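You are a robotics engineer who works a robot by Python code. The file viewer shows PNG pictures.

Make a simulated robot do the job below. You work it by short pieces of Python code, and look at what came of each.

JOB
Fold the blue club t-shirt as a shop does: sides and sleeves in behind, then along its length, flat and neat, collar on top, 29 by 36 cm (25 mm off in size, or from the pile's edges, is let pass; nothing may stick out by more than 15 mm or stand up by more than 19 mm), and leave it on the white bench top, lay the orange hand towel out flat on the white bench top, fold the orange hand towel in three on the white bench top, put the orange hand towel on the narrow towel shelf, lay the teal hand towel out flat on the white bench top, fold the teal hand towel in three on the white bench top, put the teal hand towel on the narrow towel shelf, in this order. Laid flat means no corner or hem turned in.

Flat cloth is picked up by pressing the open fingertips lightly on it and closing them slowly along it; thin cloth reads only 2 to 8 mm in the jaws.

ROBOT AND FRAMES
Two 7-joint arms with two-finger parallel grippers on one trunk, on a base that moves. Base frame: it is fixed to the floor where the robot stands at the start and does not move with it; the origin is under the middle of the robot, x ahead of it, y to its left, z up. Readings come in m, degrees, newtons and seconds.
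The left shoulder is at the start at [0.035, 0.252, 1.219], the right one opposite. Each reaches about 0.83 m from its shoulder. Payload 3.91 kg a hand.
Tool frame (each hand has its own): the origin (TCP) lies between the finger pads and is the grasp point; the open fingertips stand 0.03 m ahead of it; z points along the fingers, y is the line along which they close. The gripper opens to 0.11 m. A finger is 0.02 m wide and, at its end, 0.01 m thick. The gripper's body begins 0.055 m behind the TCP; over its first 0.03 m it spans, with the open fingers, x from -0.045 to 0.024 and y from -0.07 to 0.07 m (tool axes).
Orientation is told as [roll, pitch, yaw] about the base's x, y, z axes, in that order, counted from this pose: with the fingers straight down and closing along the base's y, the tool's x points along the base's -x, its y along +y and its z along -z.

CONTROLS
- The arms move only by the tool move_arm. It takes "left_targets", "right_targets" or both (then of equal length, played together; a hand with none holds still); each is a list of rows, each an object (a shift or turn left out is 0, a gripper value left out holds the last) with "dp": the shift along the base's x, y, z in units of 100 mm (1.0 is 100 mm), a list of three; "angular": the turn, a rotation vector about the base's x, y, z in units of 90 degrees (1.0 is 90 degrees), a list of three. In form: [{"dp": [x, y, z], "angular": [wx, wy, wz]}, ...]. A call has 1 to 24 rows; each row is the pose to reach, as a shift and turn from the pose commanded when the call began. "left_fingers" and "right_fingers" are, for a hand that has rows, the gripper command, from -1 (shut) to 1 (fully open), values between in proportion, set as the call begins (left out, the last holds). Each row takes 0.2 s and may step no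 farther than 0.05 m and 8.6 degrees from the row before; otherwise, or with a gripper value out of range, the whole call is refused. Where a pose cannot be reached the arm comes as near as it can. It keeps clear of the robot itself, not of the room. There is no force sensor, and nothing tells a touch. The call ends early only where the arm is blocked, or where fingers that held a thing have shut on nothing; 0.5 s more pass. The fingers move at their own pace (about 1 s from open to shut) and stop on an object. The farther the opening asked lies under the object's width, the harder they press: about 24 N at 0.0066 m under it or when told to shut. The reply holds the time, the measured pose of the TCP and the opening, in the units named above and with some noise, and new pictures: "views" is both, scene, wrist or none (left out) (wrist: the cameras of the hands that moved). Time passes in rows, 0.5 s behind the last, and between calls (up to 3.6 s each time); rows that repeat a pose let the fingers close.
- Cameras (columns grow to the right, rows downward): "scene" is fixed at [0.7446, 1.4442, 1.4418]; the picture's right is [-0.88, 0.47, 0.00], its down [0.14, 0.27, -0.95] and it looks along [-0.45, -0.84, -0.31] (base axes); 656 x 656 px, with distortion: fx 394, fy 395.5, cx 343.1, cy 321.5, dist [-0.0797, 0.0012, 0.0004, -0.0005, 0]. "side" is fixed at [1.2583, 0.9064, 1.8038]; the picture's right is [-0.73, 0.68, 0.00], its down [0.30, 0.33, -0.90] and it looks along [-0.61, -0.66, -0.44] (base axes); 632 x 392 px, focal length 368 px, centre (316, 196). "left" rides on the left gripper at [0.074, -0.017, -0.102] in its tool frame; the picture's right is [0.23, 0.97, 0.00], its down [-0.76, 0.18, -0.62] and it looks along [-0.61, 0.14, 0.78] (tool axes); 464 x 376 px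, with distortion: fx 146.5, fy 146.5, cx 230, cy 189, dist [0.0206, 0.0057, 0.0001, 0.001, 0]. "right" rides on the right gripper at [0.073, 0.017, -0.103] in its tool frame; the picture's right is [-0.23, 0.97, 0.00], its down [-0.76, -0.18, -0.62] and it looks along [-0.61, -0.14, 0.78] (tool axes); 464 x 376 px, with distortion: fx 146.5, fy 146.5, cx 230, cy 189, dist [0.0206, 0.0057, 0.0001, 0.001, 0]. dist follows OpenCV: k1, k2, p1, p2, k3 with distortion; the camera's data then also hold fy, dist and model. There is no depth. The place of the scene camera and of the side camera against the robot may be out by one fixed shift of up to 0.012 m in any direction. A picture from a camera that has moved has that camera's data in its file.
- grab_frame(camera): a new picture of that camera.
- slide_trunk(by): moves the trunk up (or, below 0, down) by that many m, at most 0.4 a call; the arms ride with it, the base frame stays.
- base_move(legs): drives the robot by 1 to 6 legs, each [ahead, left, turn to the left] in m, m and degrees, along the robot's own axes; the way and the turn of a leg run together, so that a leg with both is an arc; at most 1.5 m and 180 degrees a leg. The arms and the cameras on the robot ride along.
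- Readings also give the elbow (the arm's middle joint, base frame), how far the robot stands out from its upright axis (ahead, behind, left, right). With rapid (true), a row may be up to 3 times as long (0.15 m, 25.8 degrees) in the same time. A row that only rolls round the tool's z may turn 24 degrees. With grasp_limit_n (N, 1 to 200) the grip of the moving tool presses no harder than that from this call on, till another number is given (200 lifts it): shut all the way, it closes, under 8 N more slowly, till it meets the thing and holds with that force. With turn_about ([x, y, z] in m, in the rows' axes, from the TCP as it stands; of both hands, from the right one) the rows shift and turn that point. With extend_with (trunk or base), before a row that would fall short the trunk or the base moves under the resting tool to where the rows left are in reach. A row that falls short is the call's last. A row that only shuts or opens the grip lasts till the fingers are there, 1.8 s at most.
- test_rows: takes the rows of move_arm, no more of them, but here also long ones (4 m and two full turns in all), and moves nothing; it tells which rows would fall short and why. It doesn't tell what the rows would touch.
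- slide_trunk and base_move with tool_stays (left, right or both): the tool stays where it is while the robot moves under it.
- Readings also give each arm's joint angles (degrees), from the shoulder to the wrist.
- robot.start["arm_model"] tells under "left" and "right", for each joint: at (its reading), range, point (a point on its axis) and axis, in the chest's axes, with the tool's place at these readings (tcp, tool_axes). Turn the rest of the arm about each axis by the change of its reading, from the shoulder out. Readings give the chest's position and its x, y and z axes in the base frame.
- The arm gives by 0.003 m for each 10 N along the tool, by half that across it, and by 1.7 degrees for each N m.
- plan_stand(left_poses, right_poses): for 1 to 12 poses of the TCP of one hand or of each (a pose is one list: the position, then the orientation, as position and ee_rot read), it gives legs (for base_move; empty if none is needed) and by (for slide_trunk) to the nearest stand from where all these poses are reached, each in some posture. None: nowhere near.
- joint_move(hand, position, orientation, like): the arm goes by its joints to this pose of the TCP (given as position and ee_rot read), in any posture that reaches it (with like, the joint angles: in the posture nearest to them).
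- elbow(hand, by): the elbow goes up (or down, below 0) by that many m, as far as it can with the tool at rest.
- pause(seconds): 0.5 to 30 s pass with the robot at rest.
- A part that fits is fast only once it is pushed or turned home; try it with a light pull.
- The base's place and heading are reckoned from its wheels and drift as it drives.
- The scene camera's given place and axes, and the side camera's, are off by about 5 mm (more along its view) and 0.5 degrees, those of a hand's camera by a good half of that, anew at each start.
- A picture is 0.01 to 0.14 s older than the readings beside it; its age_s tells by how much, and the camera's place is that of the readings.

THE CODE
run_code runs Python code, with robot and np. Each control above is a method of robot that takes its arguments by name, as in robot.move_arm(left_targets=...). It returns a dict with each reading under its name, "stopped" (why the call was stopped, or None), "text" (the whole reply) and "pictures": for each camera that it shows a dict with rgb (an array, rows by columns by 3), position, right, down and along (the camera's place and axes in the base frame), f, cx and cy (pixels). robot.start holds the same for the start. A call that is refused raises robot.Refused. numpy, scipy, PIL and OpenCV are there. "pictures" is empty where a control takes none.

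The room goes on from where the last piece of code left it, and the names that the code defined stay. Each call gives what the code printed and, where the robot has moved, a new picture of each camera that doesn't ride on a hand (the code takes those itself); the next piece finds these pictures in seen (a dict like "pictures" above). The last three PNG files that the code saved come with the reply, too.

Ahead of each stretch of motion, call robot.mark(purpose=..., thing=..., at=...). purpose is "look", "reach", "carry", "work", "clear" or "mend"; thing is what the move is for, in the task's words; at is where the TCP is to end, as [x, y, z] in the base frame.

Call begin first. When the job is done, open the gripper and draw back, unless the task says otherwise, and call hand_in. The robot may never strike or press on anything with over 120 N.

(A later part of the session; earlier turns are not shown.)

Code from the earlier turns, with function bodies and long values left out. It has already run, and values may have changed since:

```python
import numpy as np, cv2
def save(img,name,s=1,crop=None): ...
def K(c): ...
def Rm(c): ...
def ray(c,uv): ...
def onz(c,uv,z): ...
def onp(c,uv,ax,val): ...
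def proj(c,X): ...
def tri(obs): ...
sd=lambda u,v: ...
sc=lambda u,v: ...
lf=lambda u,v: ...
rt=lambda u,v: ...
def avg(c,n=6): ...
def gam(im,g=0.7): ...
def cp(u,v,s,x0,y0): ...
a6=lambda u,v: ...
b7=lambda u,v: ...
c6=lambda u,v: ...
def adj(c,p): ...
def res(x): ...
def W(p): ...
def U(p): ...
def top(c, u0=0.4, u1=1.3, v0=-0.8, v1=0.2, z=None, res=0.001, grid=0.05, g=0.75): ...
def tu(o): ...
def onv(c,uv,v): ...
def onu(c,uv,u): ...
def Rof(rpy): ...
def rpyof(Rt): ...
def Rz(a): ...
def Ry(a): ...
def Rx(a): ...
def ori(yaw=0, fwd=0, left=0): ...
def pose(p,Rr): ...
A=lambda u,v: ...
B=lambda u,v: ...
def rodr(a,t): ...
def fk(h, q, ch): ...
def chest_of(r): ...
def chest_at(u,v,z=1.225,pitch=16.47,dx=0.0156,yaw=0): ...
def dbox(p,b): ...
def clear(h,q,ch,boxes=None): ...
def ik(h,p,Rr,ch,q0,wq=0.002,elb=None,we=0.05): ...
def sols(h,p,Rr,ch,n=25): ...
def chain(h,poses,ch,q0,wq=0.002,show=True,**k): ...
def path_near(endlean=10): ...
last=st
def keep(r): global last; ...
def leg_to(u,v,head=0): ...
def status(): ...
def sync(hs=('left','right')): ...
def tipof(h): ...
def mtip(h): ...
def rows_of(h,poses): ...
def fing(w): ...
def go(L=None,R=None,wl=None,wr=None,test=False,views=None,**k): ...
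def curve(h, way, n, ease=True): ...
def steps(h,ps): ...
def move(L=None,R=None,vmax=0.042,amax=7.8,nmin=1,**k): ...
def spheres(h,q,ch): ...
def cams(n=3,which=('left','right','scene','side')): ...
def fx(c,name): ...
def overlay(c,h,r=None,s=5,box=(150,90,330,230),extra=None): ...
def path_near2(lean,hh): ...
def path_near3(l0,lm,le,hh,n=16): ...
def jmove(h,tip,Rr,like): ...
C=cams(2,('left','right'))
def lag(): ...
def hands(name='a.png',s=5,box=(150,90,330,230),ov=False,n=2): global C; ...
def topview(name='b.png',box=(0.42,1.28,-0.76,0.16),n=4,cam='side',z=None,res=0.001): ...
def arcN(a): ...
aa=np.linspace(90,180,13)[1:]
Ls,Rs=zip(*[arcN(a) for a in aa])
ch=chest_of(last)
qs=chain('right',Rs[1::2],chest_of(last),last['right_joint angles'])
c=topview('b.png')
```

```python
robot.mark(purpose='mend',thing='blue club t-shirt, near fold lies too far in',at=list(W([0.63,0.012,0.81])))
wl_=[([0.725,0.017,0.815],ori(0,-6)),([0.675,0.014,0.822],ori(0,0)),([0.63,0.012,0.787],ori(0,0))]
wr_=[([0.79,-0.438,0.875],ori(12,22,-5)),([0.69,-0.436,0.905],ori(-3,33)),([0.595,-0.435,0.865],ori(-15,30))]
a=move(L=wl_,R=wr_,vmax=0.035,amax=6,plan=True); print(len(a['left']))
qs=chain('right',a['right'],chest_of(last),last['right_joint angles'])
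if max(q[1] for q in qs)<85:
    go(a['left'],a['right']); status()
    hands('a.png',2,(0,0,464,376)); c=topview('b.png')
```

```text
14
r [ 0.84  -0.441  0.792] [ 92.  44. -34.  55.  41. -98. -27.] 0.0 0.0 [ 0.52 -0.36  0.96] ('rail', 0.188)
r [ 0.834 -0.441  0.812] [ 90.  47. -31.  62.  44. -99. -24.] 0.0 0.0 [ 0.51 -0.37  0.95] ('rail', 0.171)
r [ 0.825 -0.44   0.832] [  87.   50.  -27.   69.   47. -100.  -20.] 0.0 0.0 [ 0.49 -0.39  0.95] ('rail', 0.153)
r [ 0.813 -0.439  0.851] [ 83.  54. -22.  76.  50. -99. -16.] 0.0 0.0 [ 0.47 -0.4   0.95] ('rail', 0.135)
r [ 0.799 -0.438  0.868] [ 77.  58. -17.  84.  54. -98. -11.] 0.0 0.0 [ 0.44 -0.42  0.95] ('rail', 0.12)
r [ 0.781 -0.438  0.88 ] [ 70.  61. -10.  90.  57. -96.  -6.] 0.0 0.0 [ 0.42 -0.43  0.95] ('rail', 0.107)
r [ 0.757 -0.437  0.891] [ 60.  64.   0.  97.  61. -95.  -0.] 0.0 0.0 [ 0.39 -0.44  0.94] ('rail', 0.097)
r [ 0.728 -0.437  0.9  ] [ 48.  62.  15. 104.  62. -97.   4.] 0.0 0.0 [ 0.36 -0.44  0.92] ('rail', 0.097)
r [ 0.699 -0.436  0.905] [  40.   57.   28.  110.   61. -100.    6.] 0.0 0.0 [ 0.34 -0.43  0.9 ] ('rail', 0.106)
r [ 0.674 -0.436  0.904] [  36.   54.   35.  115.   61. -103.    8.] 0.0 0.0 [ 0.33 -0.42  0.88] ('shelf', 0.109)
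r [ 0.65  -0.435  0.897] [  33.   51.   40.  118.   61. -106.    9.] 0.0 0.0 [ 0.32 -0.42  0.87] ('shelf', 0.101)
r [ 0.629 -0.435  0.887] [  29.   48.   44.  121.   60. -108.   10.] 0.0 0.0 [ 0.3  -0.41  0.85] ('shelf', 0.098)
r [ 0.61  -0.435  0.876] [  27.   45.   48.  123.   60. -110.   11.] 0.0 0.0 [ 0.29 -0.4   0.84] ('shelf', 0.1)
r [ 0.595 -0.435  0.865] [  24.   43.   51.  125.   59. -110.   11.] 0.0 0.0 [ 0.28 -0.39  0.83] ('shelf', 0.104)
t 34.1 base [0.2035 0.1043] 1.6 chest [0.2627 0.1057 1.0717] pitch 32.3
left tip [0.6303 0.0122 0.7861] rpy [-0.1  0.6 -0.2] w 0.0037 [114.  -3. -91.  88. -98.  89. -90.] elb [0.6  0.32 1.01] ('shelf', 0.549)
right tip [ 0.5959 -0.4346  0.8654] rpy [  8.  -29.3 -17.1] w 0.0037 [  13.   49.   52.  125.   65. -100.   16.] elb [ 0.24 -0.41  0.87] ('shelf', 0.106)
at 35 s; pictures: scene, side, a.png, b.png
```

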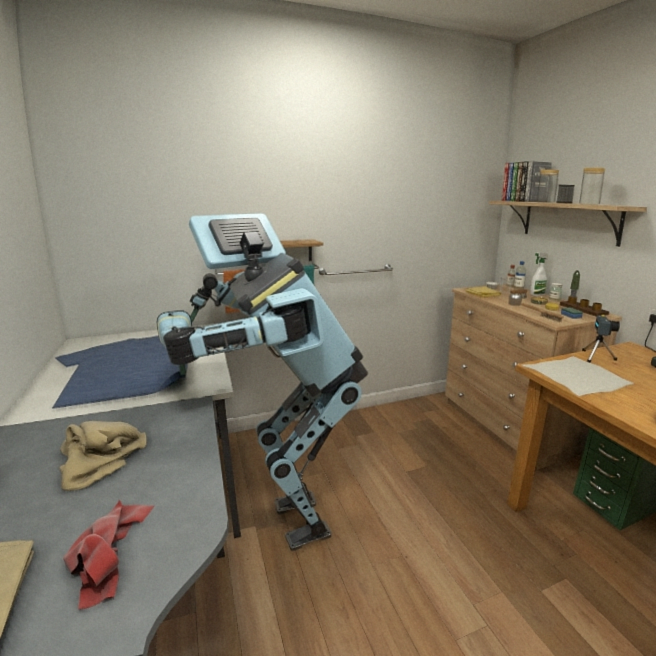

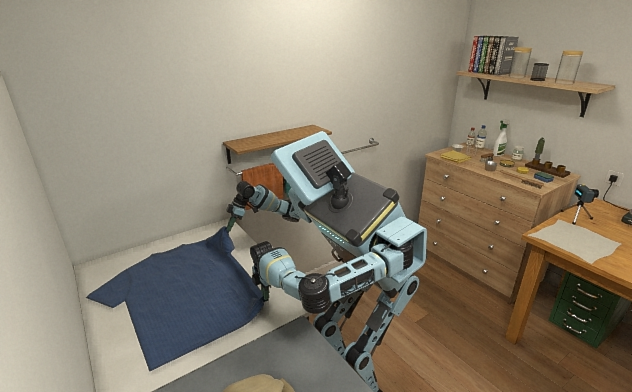

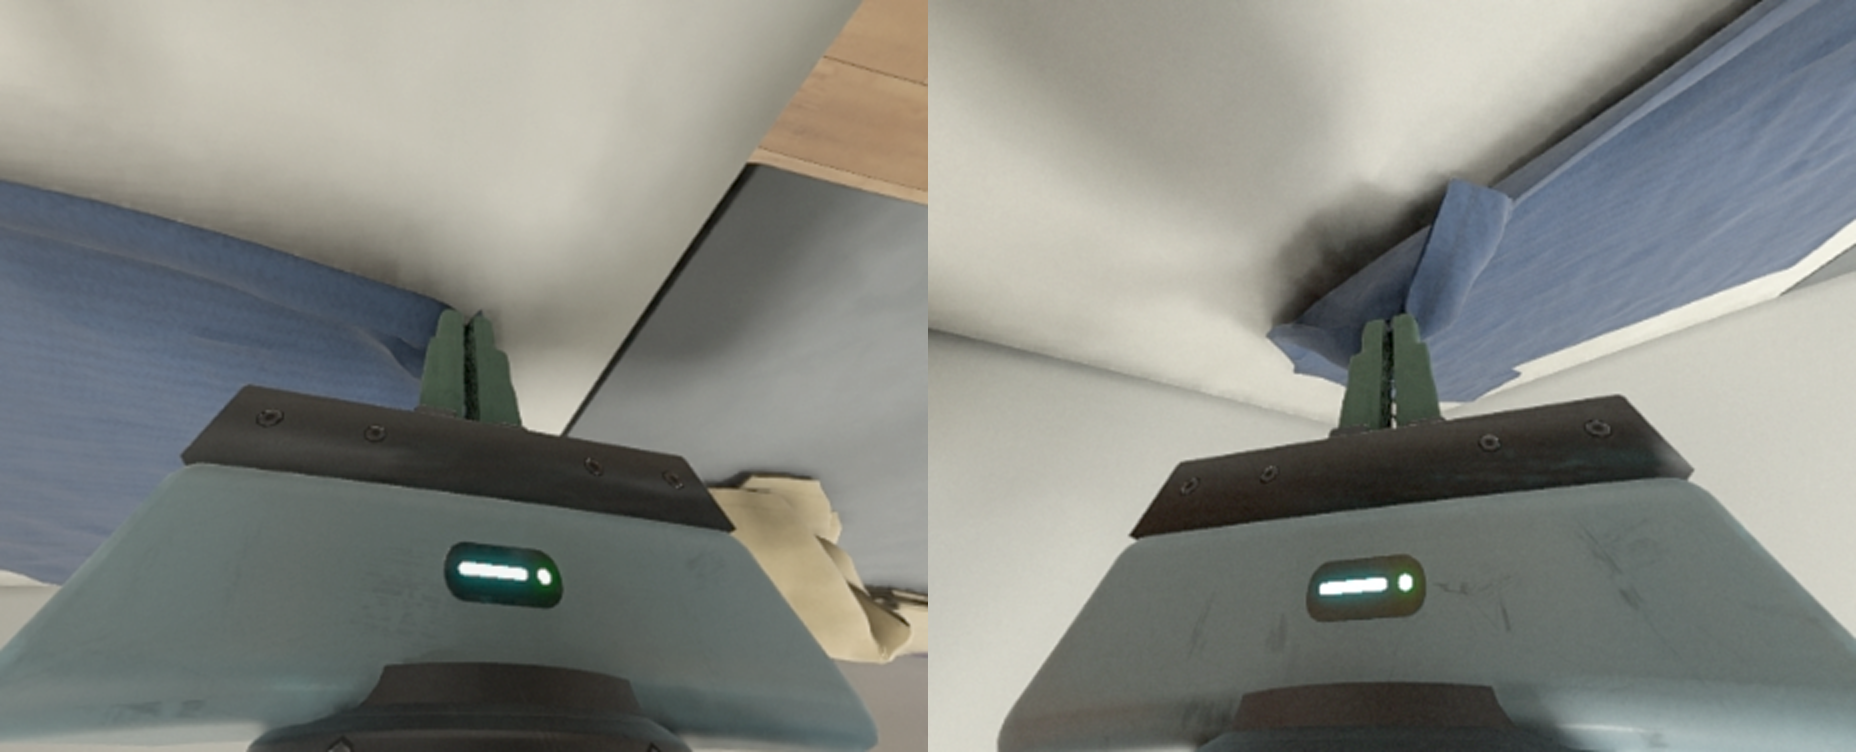

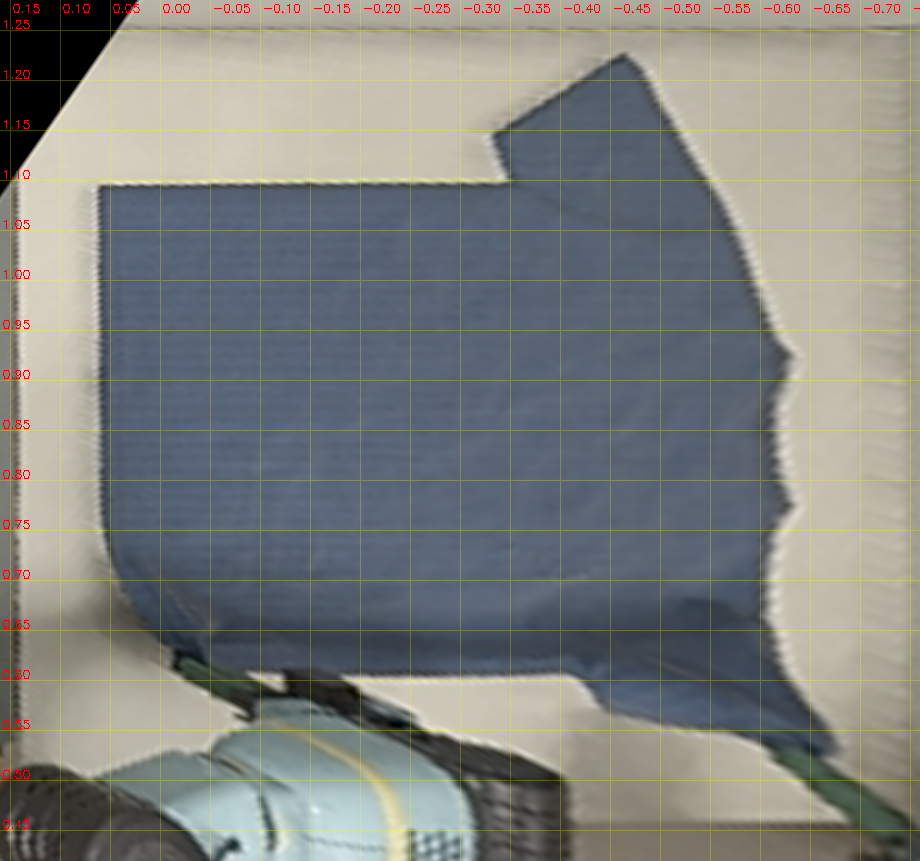

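```python
robot.mark(purpose='work',thing='blue club t-shirt, fold near side and sleeve in',at=list(W([0.724,0.014,0.79])))
wl_=[([0.672,0.012,0.785],ori(0,-5)),([0.706,0.013,0.776],ori(0,-12)),([0.724,0.014,0.760],ori(0,-18))]
wr_=[([0.685,-0.436,0.85],ori(-20,30)),([0.775,-0.438,0.815],ori(-20,15,-5)),([0.826,-0.44,0.762],ori(-20,0,-8))]
a=move(L=wl_,R=wr_,vmax=0.035,amax=6,plan=True); print(len(a['left']))
qs=chain('right',a['right'],chest_of(last),last['right_joint angles'])
chain('left',a['left'][-2:],chest_of(last),last['left_joint angles'])
if max(q[1] for q in qs)<85:
    go(a['left'],a['right']); status()
    hands('a.png',2,(0,0,464,376)); c=topview('b.png'); save(np.vstack([top(C['left'],0.62,0.92,-0.66,0.14,z=0.746,res=0.0007),top(C['right'],0.62,0.92,-0.66,0.14,z=0.746,res=0.0007)]),'c.png')
```

```text
11
r [ 0.612 -0.435  0.863] [ 15.  51.  49. 122.  65. -99.  18.] 0.0 0.0 [ 0.25 -0.42  0.87] ('shelf', 0.109)
r [ 0.634 -0.435  0.86 ] [ 18.  53.  44. 120.  64. -96.  20.] 0.0 0.0 [ 0.27 -0.43  0.88] ('rail', 0.113)
r [ 0.658 -0.436  0.856] [ 21.  56.  38. 116.  63. -94.  23.] 0.0 0.0 [ 0.28 -0.43  0.89] ('rail', 0.107)
r [ 0.684 -0.436  0.85 ] [ 26.  58.  30. 112.  62. -91.  25.] 0.0 0.0 [ 0.3  -0.44  0.9 ] ('rail', 0.102)
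r [ 0.713 -0.436  0.842] [ 38.  61.  16. 105.  61. -92.  26.] 0.0 0.0 [ 0.34 -0.44  0.91] ('rail', 0.097)
r [ 0.741 -0.437  0.832] [ 52.  60.   3.  97.  57. -95.  25.] 0.0 0.0 [ 0.38 -0.43  0.91] ('rail', 0.107)
r [ 0.767 -0.438  0.82 ] [ 64.  56.  -7.  88.  52. -99.  22.] 0.0 0.0 [ 0.42 -0.42  0.91] ('rail', 0.122)
r [ 0.787 -0.438  0.806] [  73.   52.  -13.   79.   47. -101.   19.] 0.0 0.0 [ 0.45 -0.4   0.92] ('rail', 0.14)
r [ 0.804 -0.439  0.791] [  79.   48.  -19.   69.   43. -102.   16.] 0.0 0.0 [ 0.48 -0.38  0.92] ('rail', 0.16)
r [ 0.817 -0.44   0.775] [  85.   44.  -23.   59.   39. -101.   13.] 0.0 0.0 [ 0.51 -0.36  0.93] ('rail', 0.182)
r [ 0.826 -0.44   0.762] [  90.   40.  -26.   50.   36. -100.   10.] 0.0 0.0 [ 0.53 -0.35  0.94] ('rail', 0.204)
l [0.721 0.014 0.764] [ 111.  -16.  -86.   40.  -89.   96. -125.] 0.0 0.0 [0.58 0.25 1.  ] ('back', 0.406)
l [0.724 0.014 0.76 ] [ 111.  -18.  -86.   34.  -89.   97. -129.] 0.0 0.0 [0.58 0.23 1.  ] ('back', 0.398)
t 37.4 base [0.2035 0.1043] 1.6 chest [0.2626 0.1057 1.0716] pitch 32.3
left tip [0.7217 0.0145 0.7612] rpy [ 0.  17.6  0. ] w 0.0037 [ 111.  -17.  -88.   37.  -87.   96. -127.] elb [0.58 0.24 1.  ] ('back', 0.402)
right tip [ 0.8268 -0.4392  0.7624] rpy [ -7.6  -3.  -19.6] w 0.0037 [ 91.  42. -31.  50.  41. -98.  12.] elb [ 0.52 -0.35  0.95] ('rail', 0.197)
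at 38 s; pictures: scene, side, a.png, b.png, c.png
```

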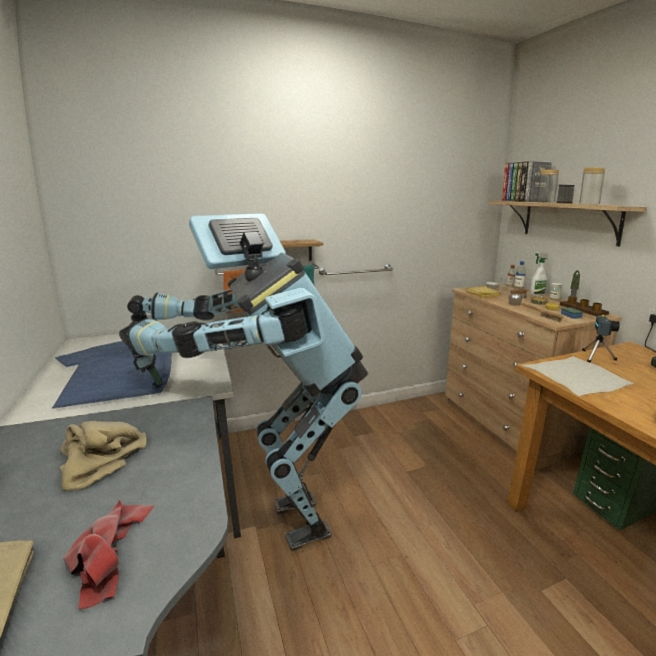

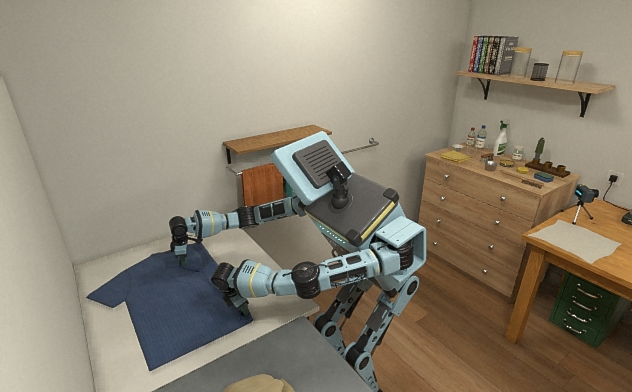

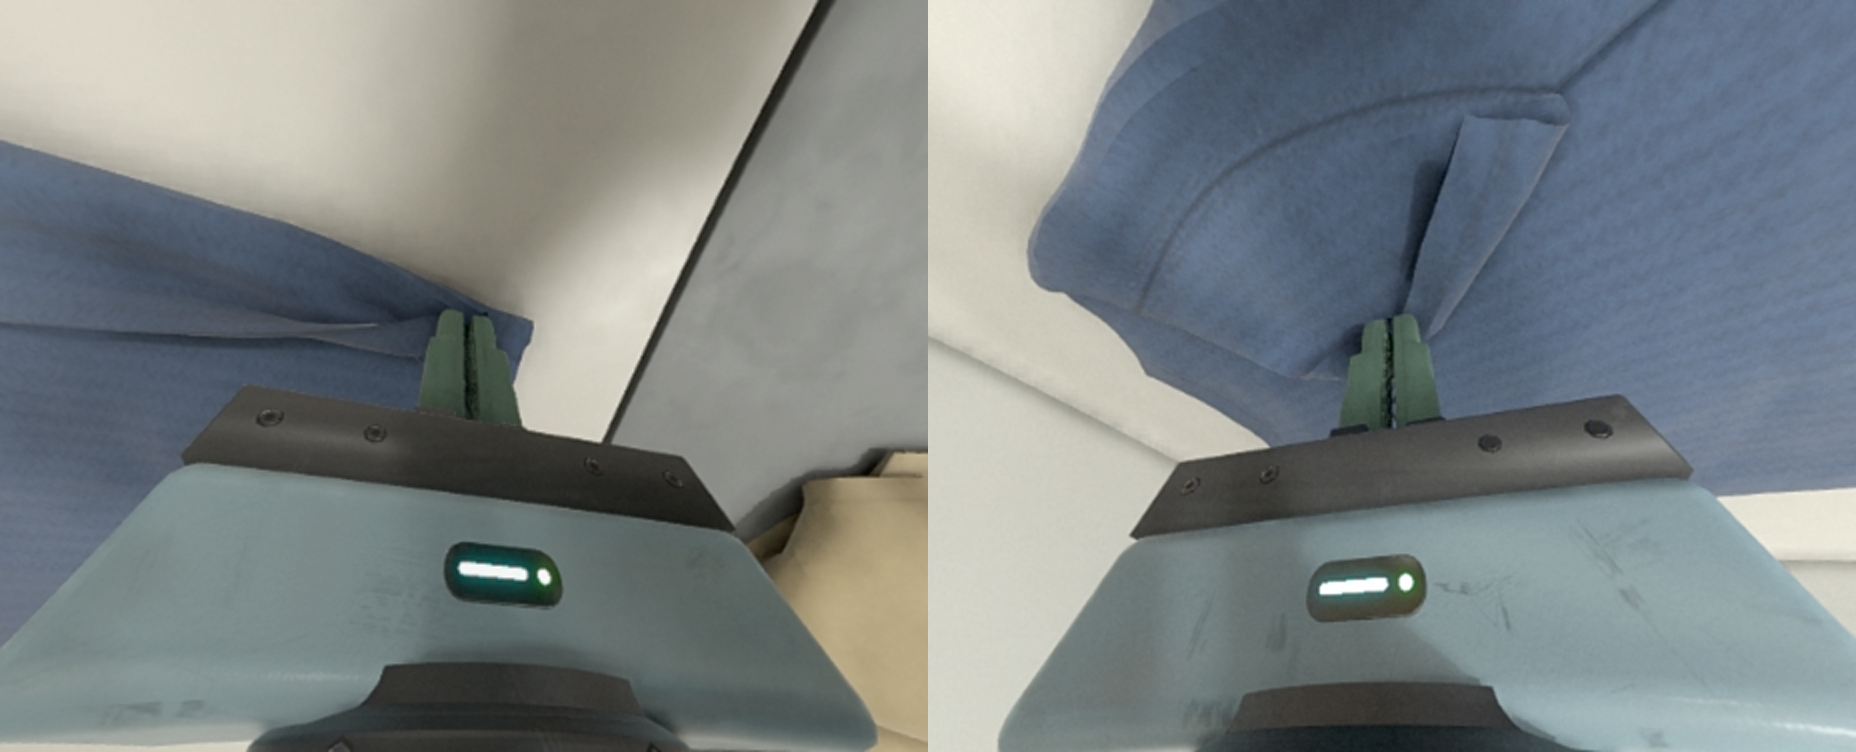

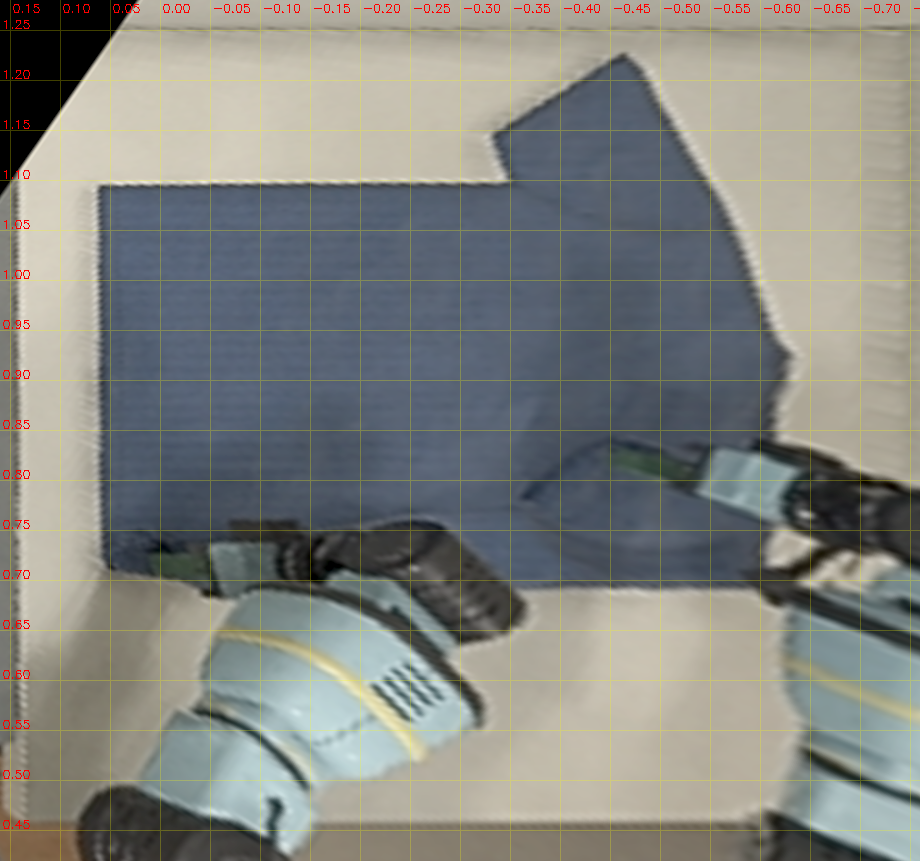

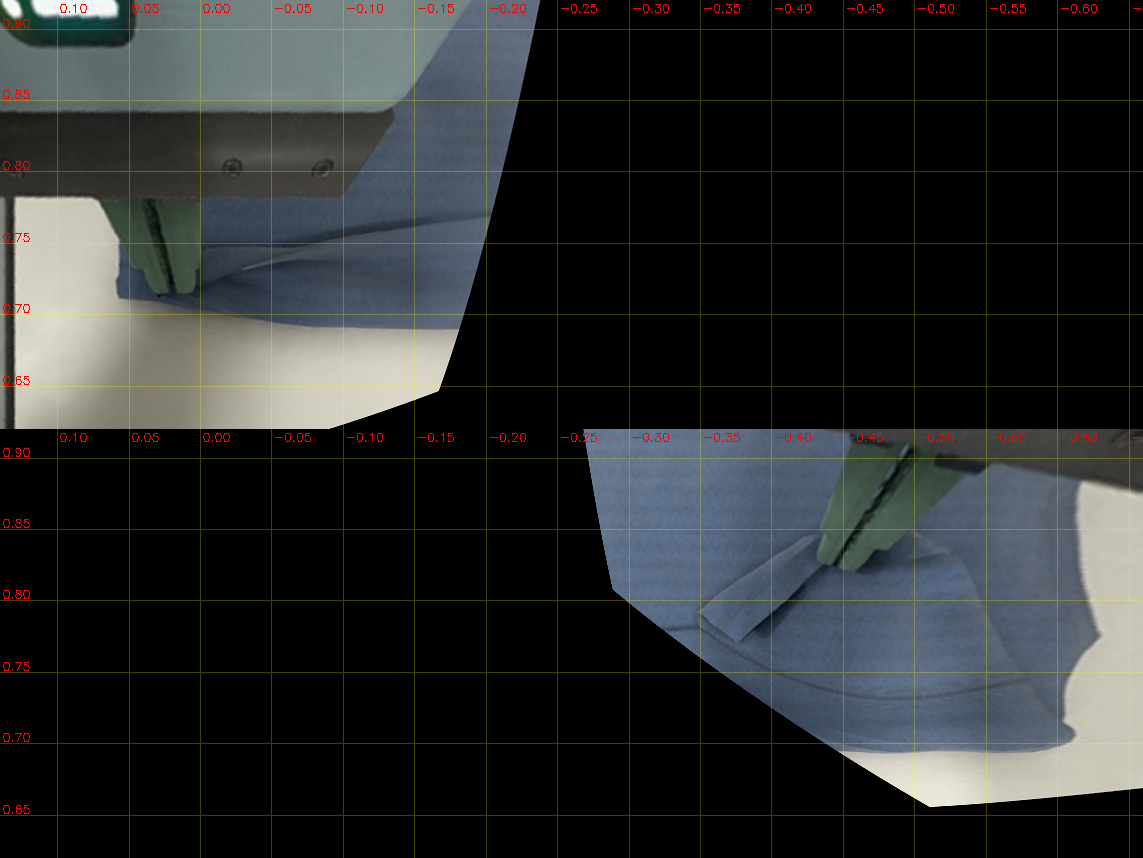

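```python
move(L=[([0.738,0.022,0.758],ori(0,-16))],R=[([0.848,-0.443,0.760],ori(-20,4,-8))],vmax=0.01); status()
hands('a.png',2,(0,0,464,376)); c=topview('b.png'); save(np.vstack([top(C['left'],0.62,0.92,-0.66,0.14,z=0.746,res=0.0007),top(C['right'],0.62,0.92,-0.66,0.14,z=0.746,res=0.0007)]),'c.png')
```

```text
t 38.5 base [0.2035 0.1043] 1.6 chest [0.2626 0.1057 1.0716] pitch 32.3
left tip [0.7363 0.0221 0.7594] rpy [ 0.  15.6 -0.1] w 0.0037 [ 112.  -17.  -88.   36.  -88.   94. -129.] elb [0.58 0.24 1.  ] ('back', 0.394)
right tip [ 0.848  -0.4426  0.7601] rpy [ -6.4  -6.9 -19.3] w 0.0037 [ 92.  40. -31.  46.  40. -93.  10.] elb [ 0.53 -0.34  0.95] ('rail', 0.206)
at 39 s; pictures: scene, side, a.png, b.png, c.png
```

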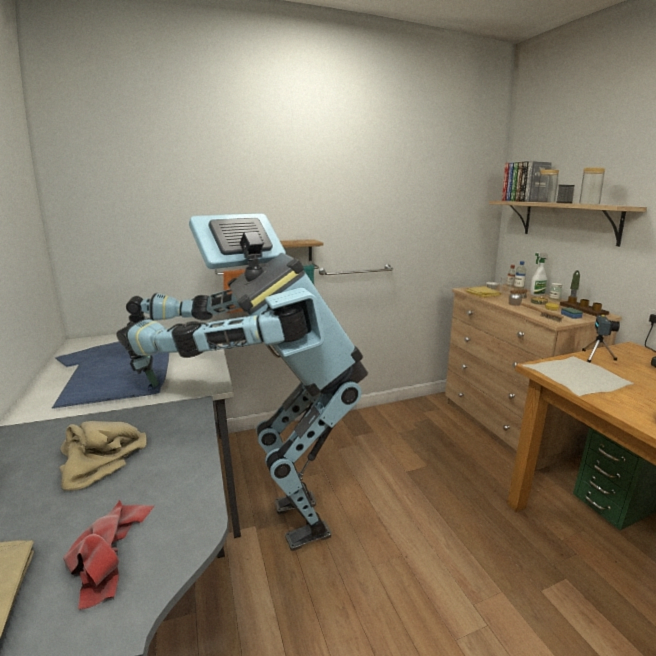

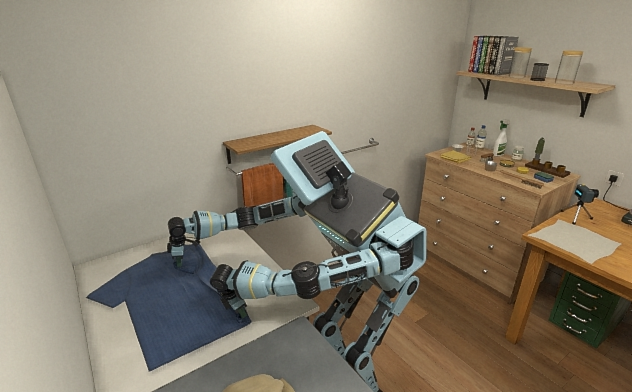

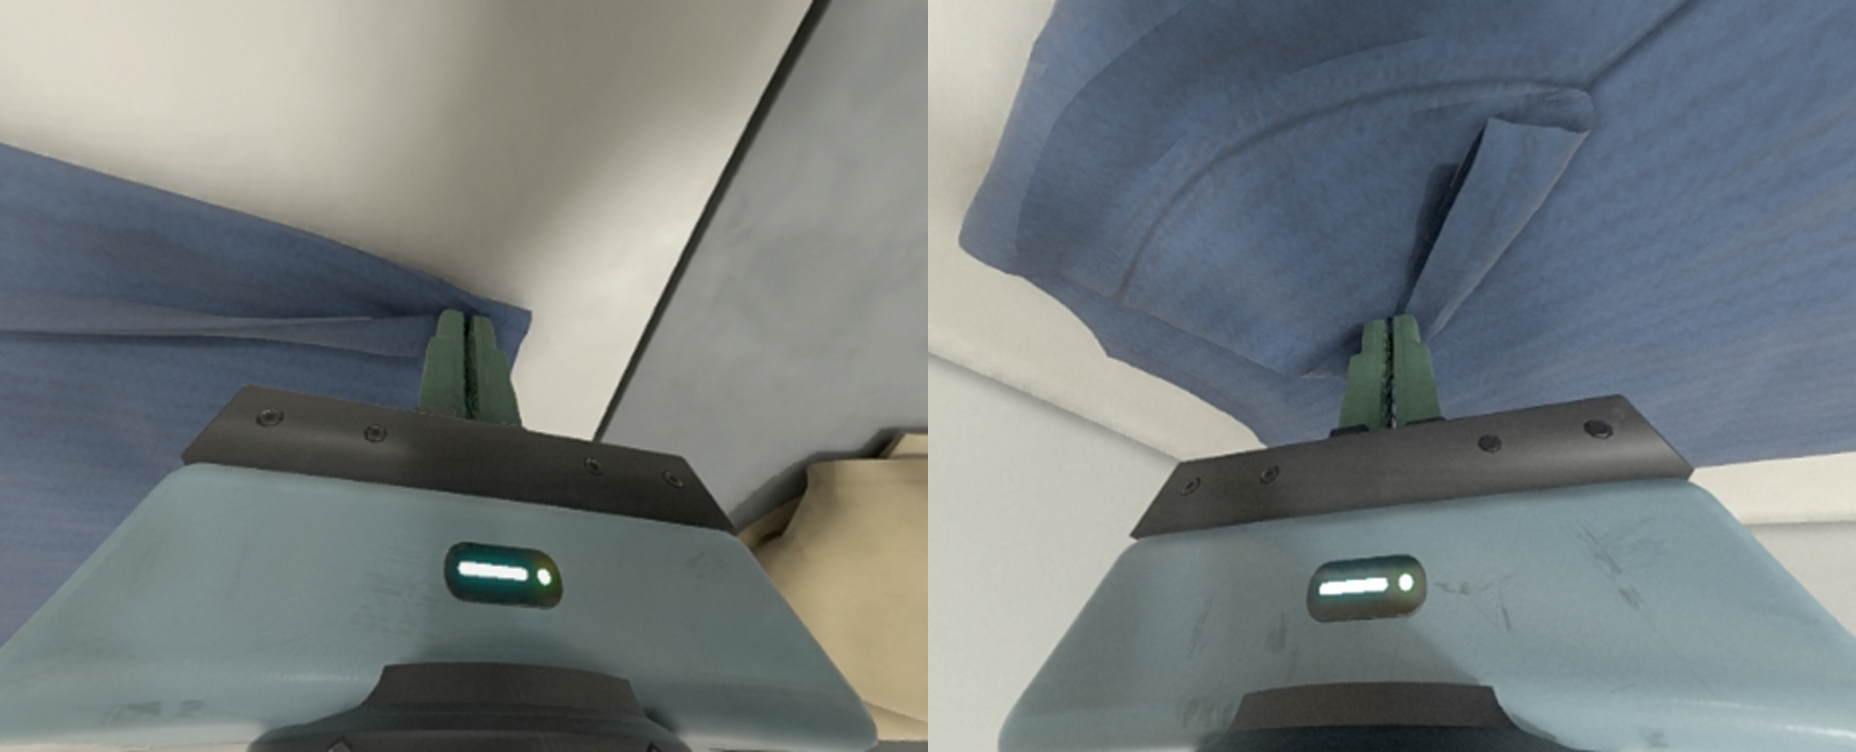

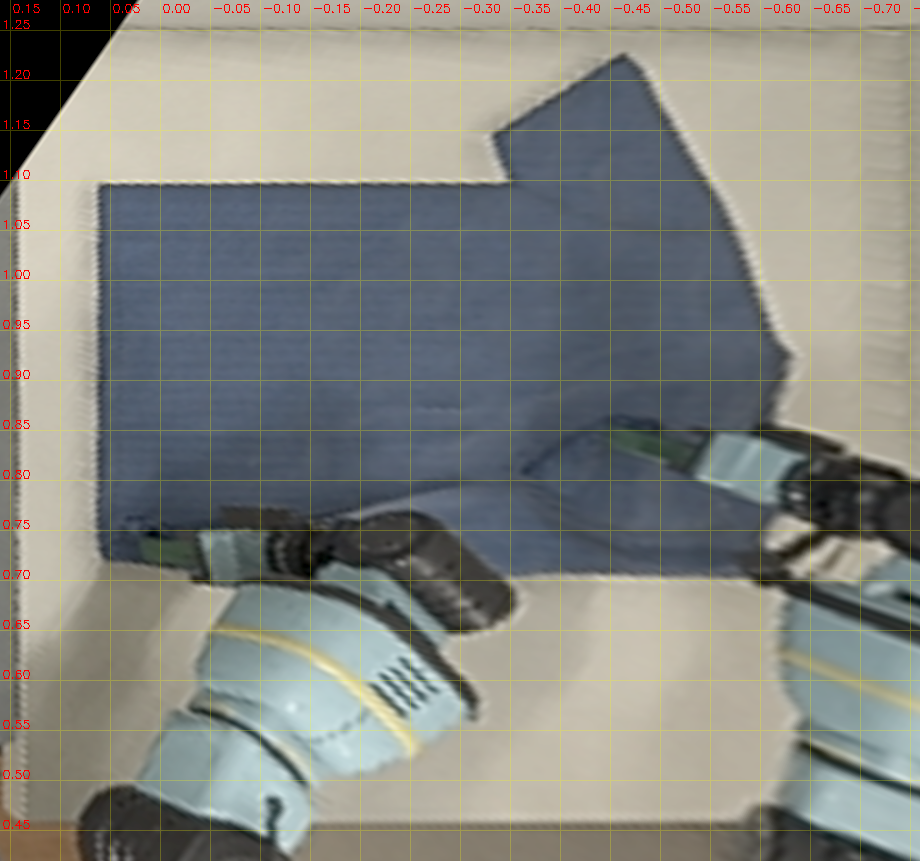

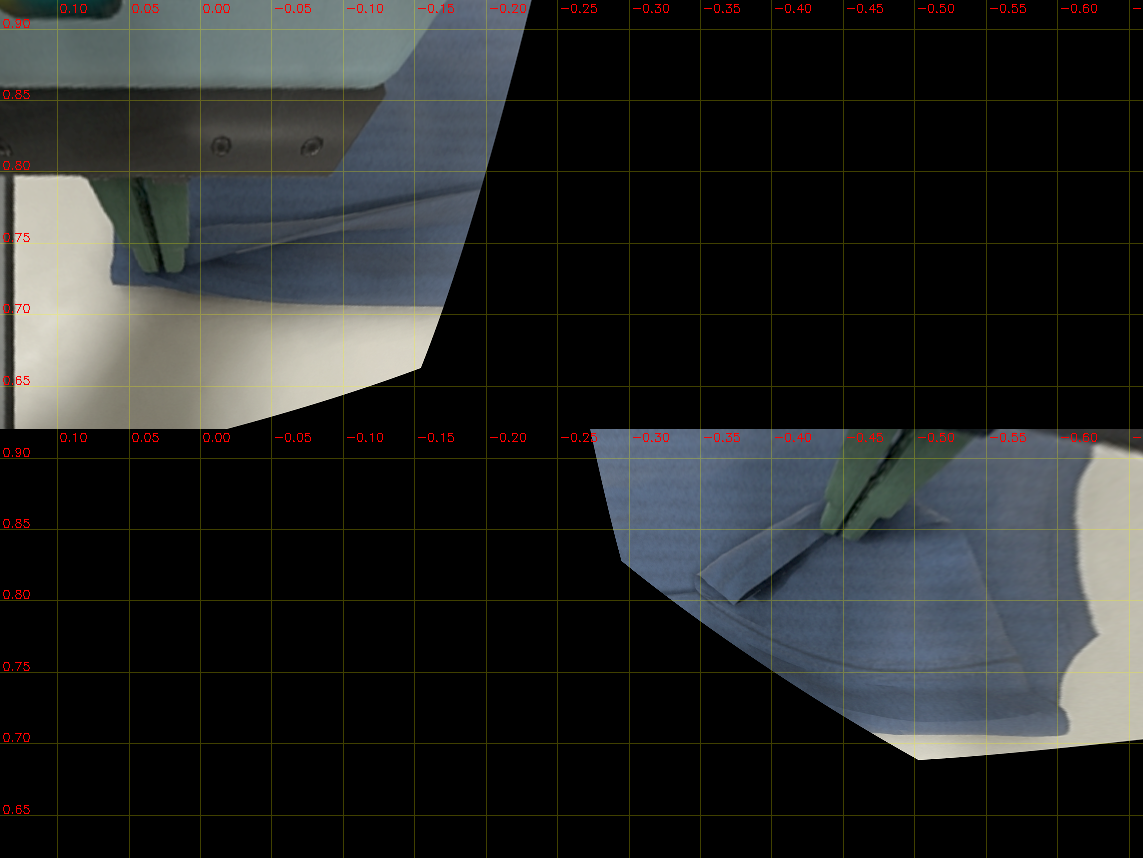

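```python
robot.mark(purpose='clear',thing='blue club t-shirt, near side',at=list(W([0.75,0.025,0.84])))
Ls=[([0.738,0.022,0.759],ori(0,-16)),([0.740,0.023,0.764],ori(0,-14)),([0.745,0.024,0.78],ori(0,-10)),([0.75,0.025,0.80],ori(0,-5)),([0.755,0.025,0.815],ori(0,0))]
Rs=[([0.848,-0.443,0.761],ori(-20,4,-8)),([0.851,-0.443,0.766],ori(-20,6,-7)),([0.858,-0.441,0.782],ori(-17,10,-5)),([0.864,-0.438,0.80],ori(-14,14,-2)),([0.868,-0.435,0.815],ori(-10,18,0))]
go(Ls,Rs,wl=0.045,wr=0.045); status()
hands('a.png',2,(0,0,464,376)); c=topview('b.png'); save(np.vstack([top(C['left'],0.62,0.98,-0.66,0.14,z=0.746,res=0.0007),top(C['right'],0.62,0.98,-0.66,0.14,z=0.746,res=0.0007)]),'c.png')
```

```text
t 40.3 base [0.2035 0.1043] 1.6 chest [0.2628 0.1055 1.0716] pitch 32.3
left tip [0.7535 0.0255 0.8165] rpy [-0.1 -0.3 -0.2] w 0.0451 [ 119.   -7.  -89.   61.  -94.   89. -114.] elb [0.6  0.3  1.04] ('back', 0.438)
right tip [ 0.8685 -0.4345  0.8149] rpy [  2.9 -18.2 -10.4] w 0.0455 [ 88.  46. -23.  58.  49. -90.   3.] elb [ 0.51 -0.37  0.95] ('rail', 0.173)
at 40 s; pictures: scene, side, a.png, b.png, c.png
```

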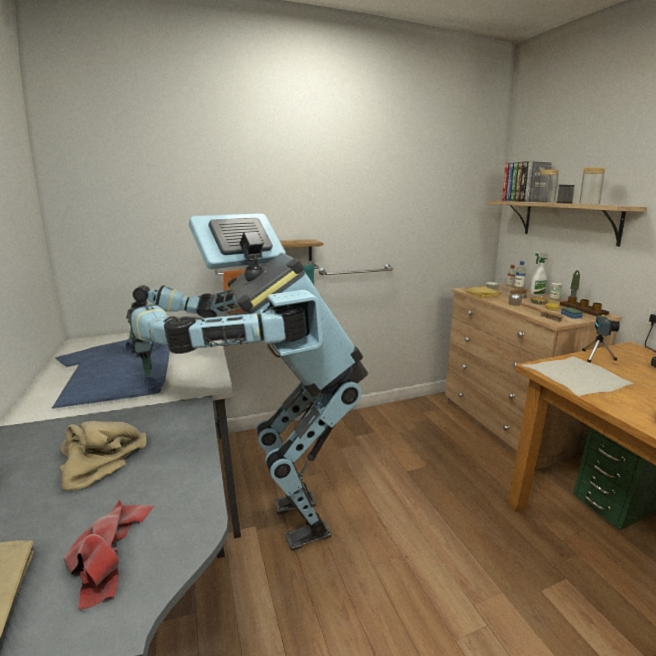

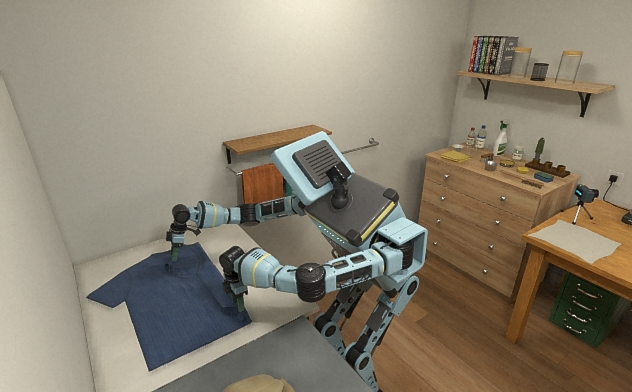

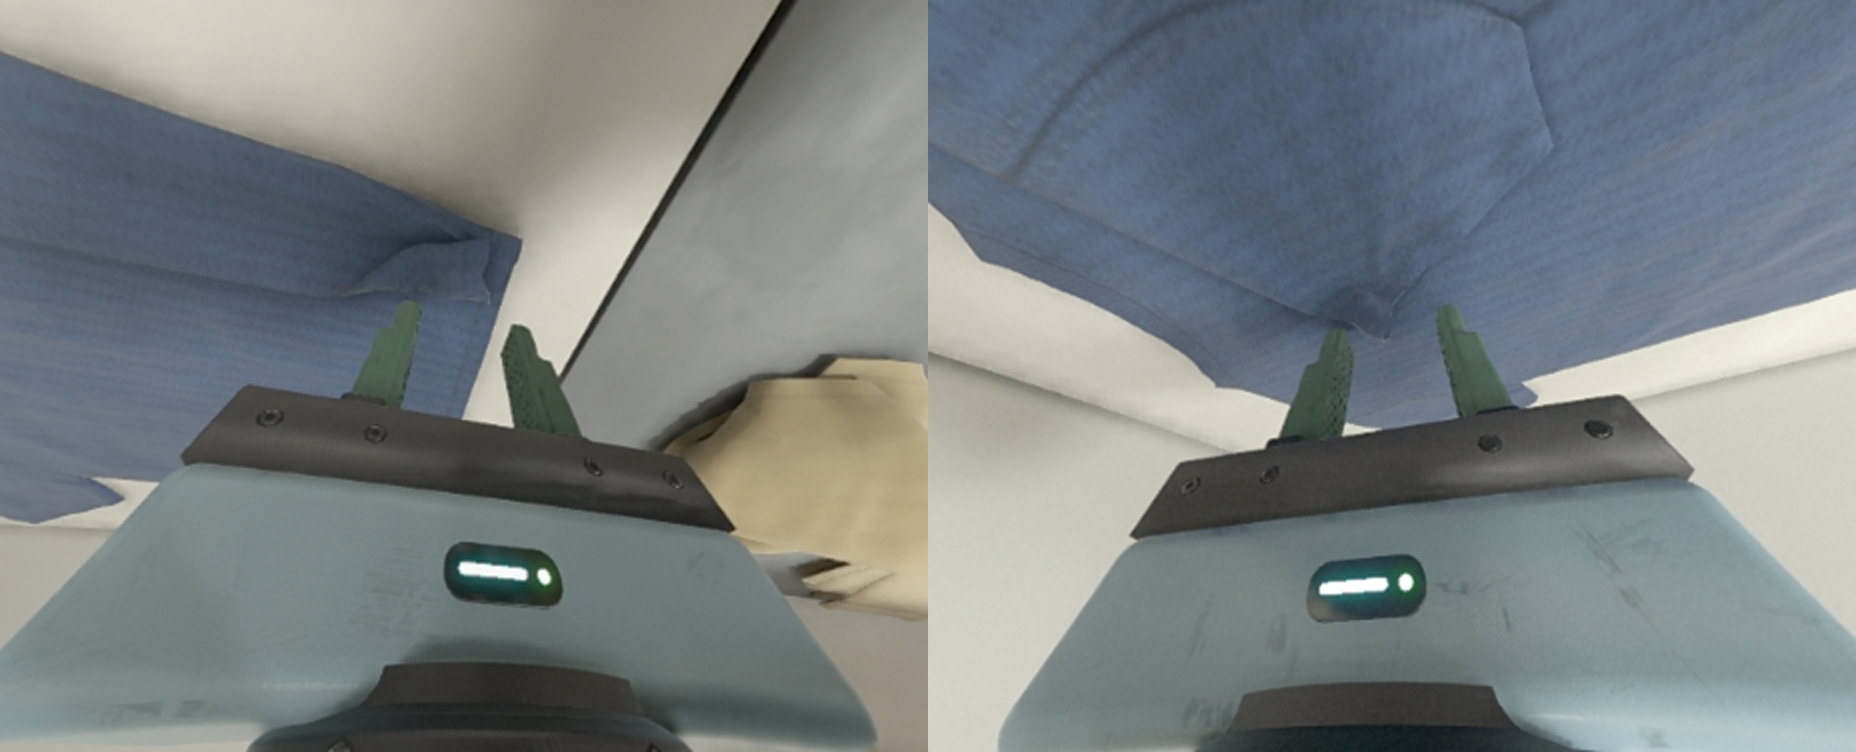

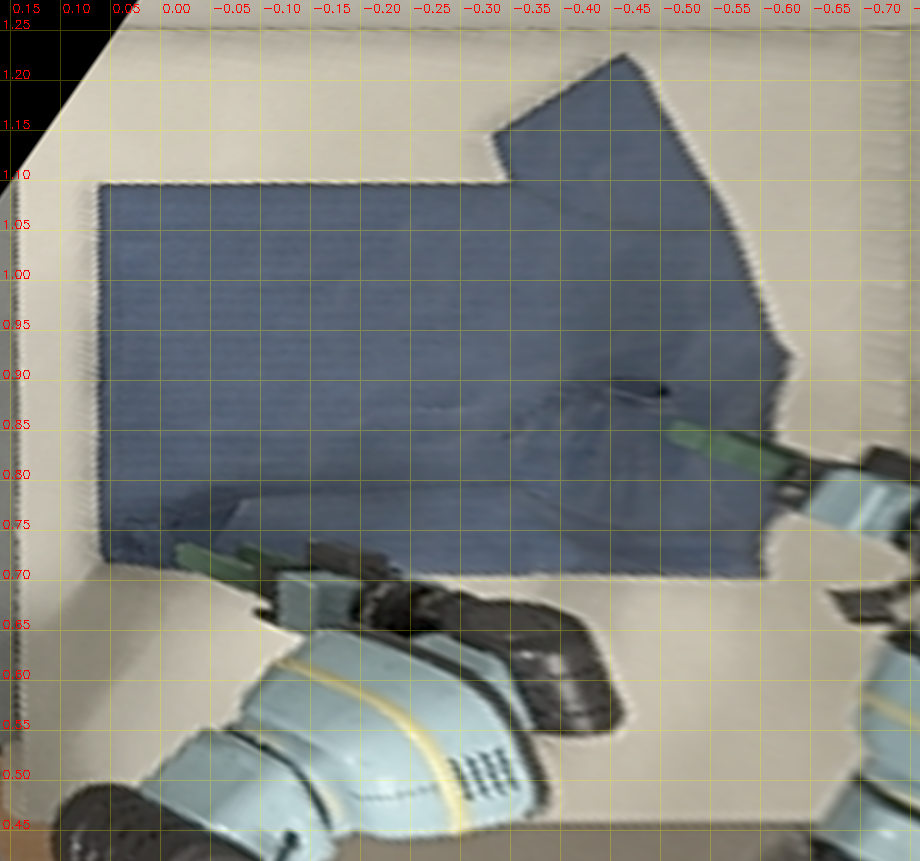

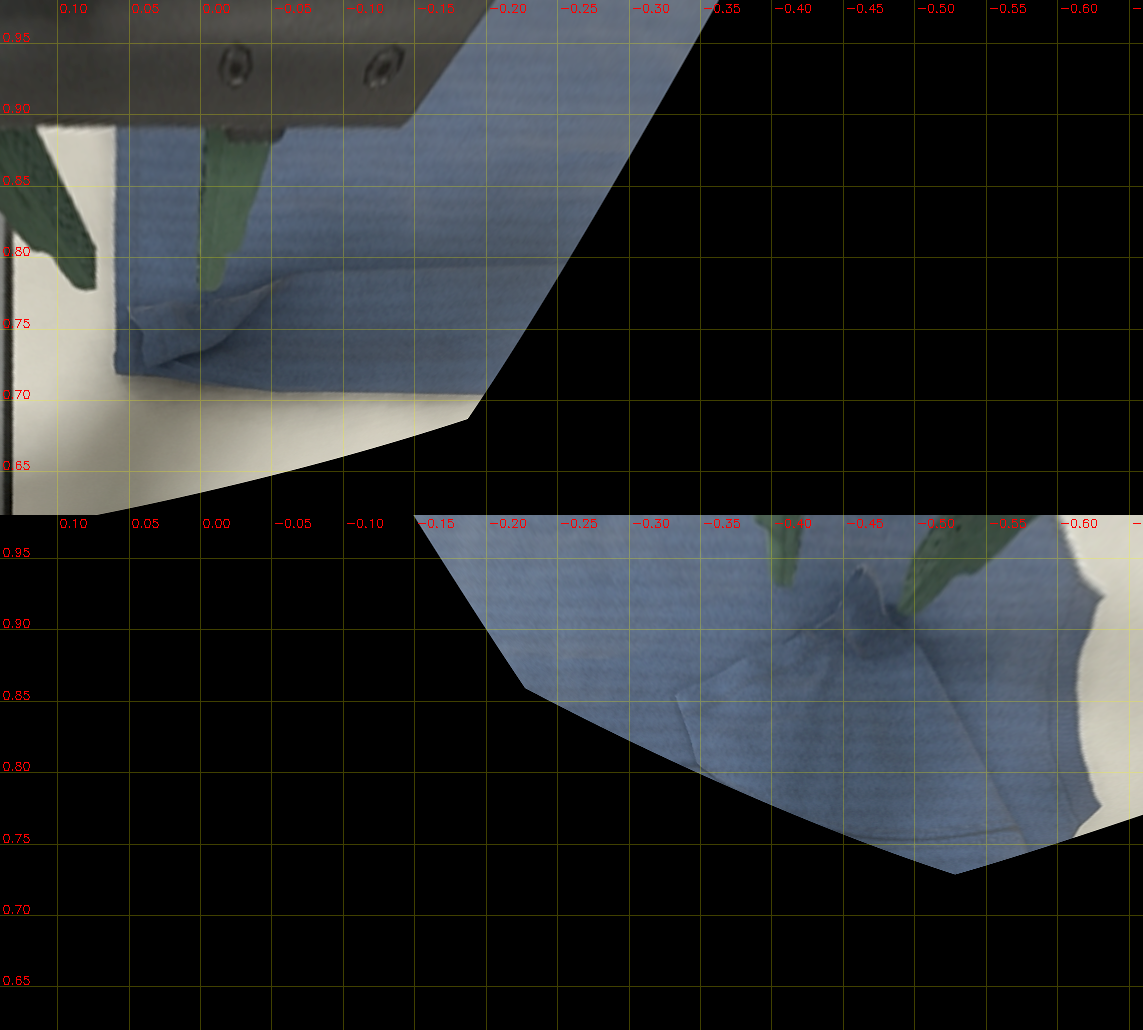

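```python
C=cams(6)
def con(im,lo=15,hi=150): return np.clip((im.astype(float)-lo)/(hi-lo)*255,0,255).astype(np.uint8)
def zoom(c,X,half=40,s=8,f=con):
    uv=proj(c,W(X))[0]; x0=int(np.clip(uv[0]-half,0,c['rgb'].shape[1]-2*half)); y0=int(np.clip(uv[1]-half,0,c['rgb'].shape[0]-2*half))
    print('crop',x0,y0,s); return cv2.resize(f(c['rgb'][y0:y0+2*half,x0:x0+2*half]),None,fx=s,fy=s,interpolation=cv2.INTER_CUBIC)
save(np.hstack([zoom(C['left'],[0.75,0.0,0.75],56,5),zoom(C['side'],[0.75,0.0,0.75],20,14),zoom(C['scene'],[0.75,0.0,0.75],20,14)]),'a.png')
save(np.hstack([zoom(C['right'],[0.9,-0.45,0.75],56,5),zoom(C['side'],[0.9,-0.45,0.75],20,14),zoom(C['scene'],[0.9,-0.45,0.75],20,14)]),'b.png')
```

```text
crop 155 78 5
crop 217 294 14
crop 133 364 14
crop 169 94 5
crop 146 249 14
crop 107 328 14
at 40 s; pictures: a.png, b.png
```

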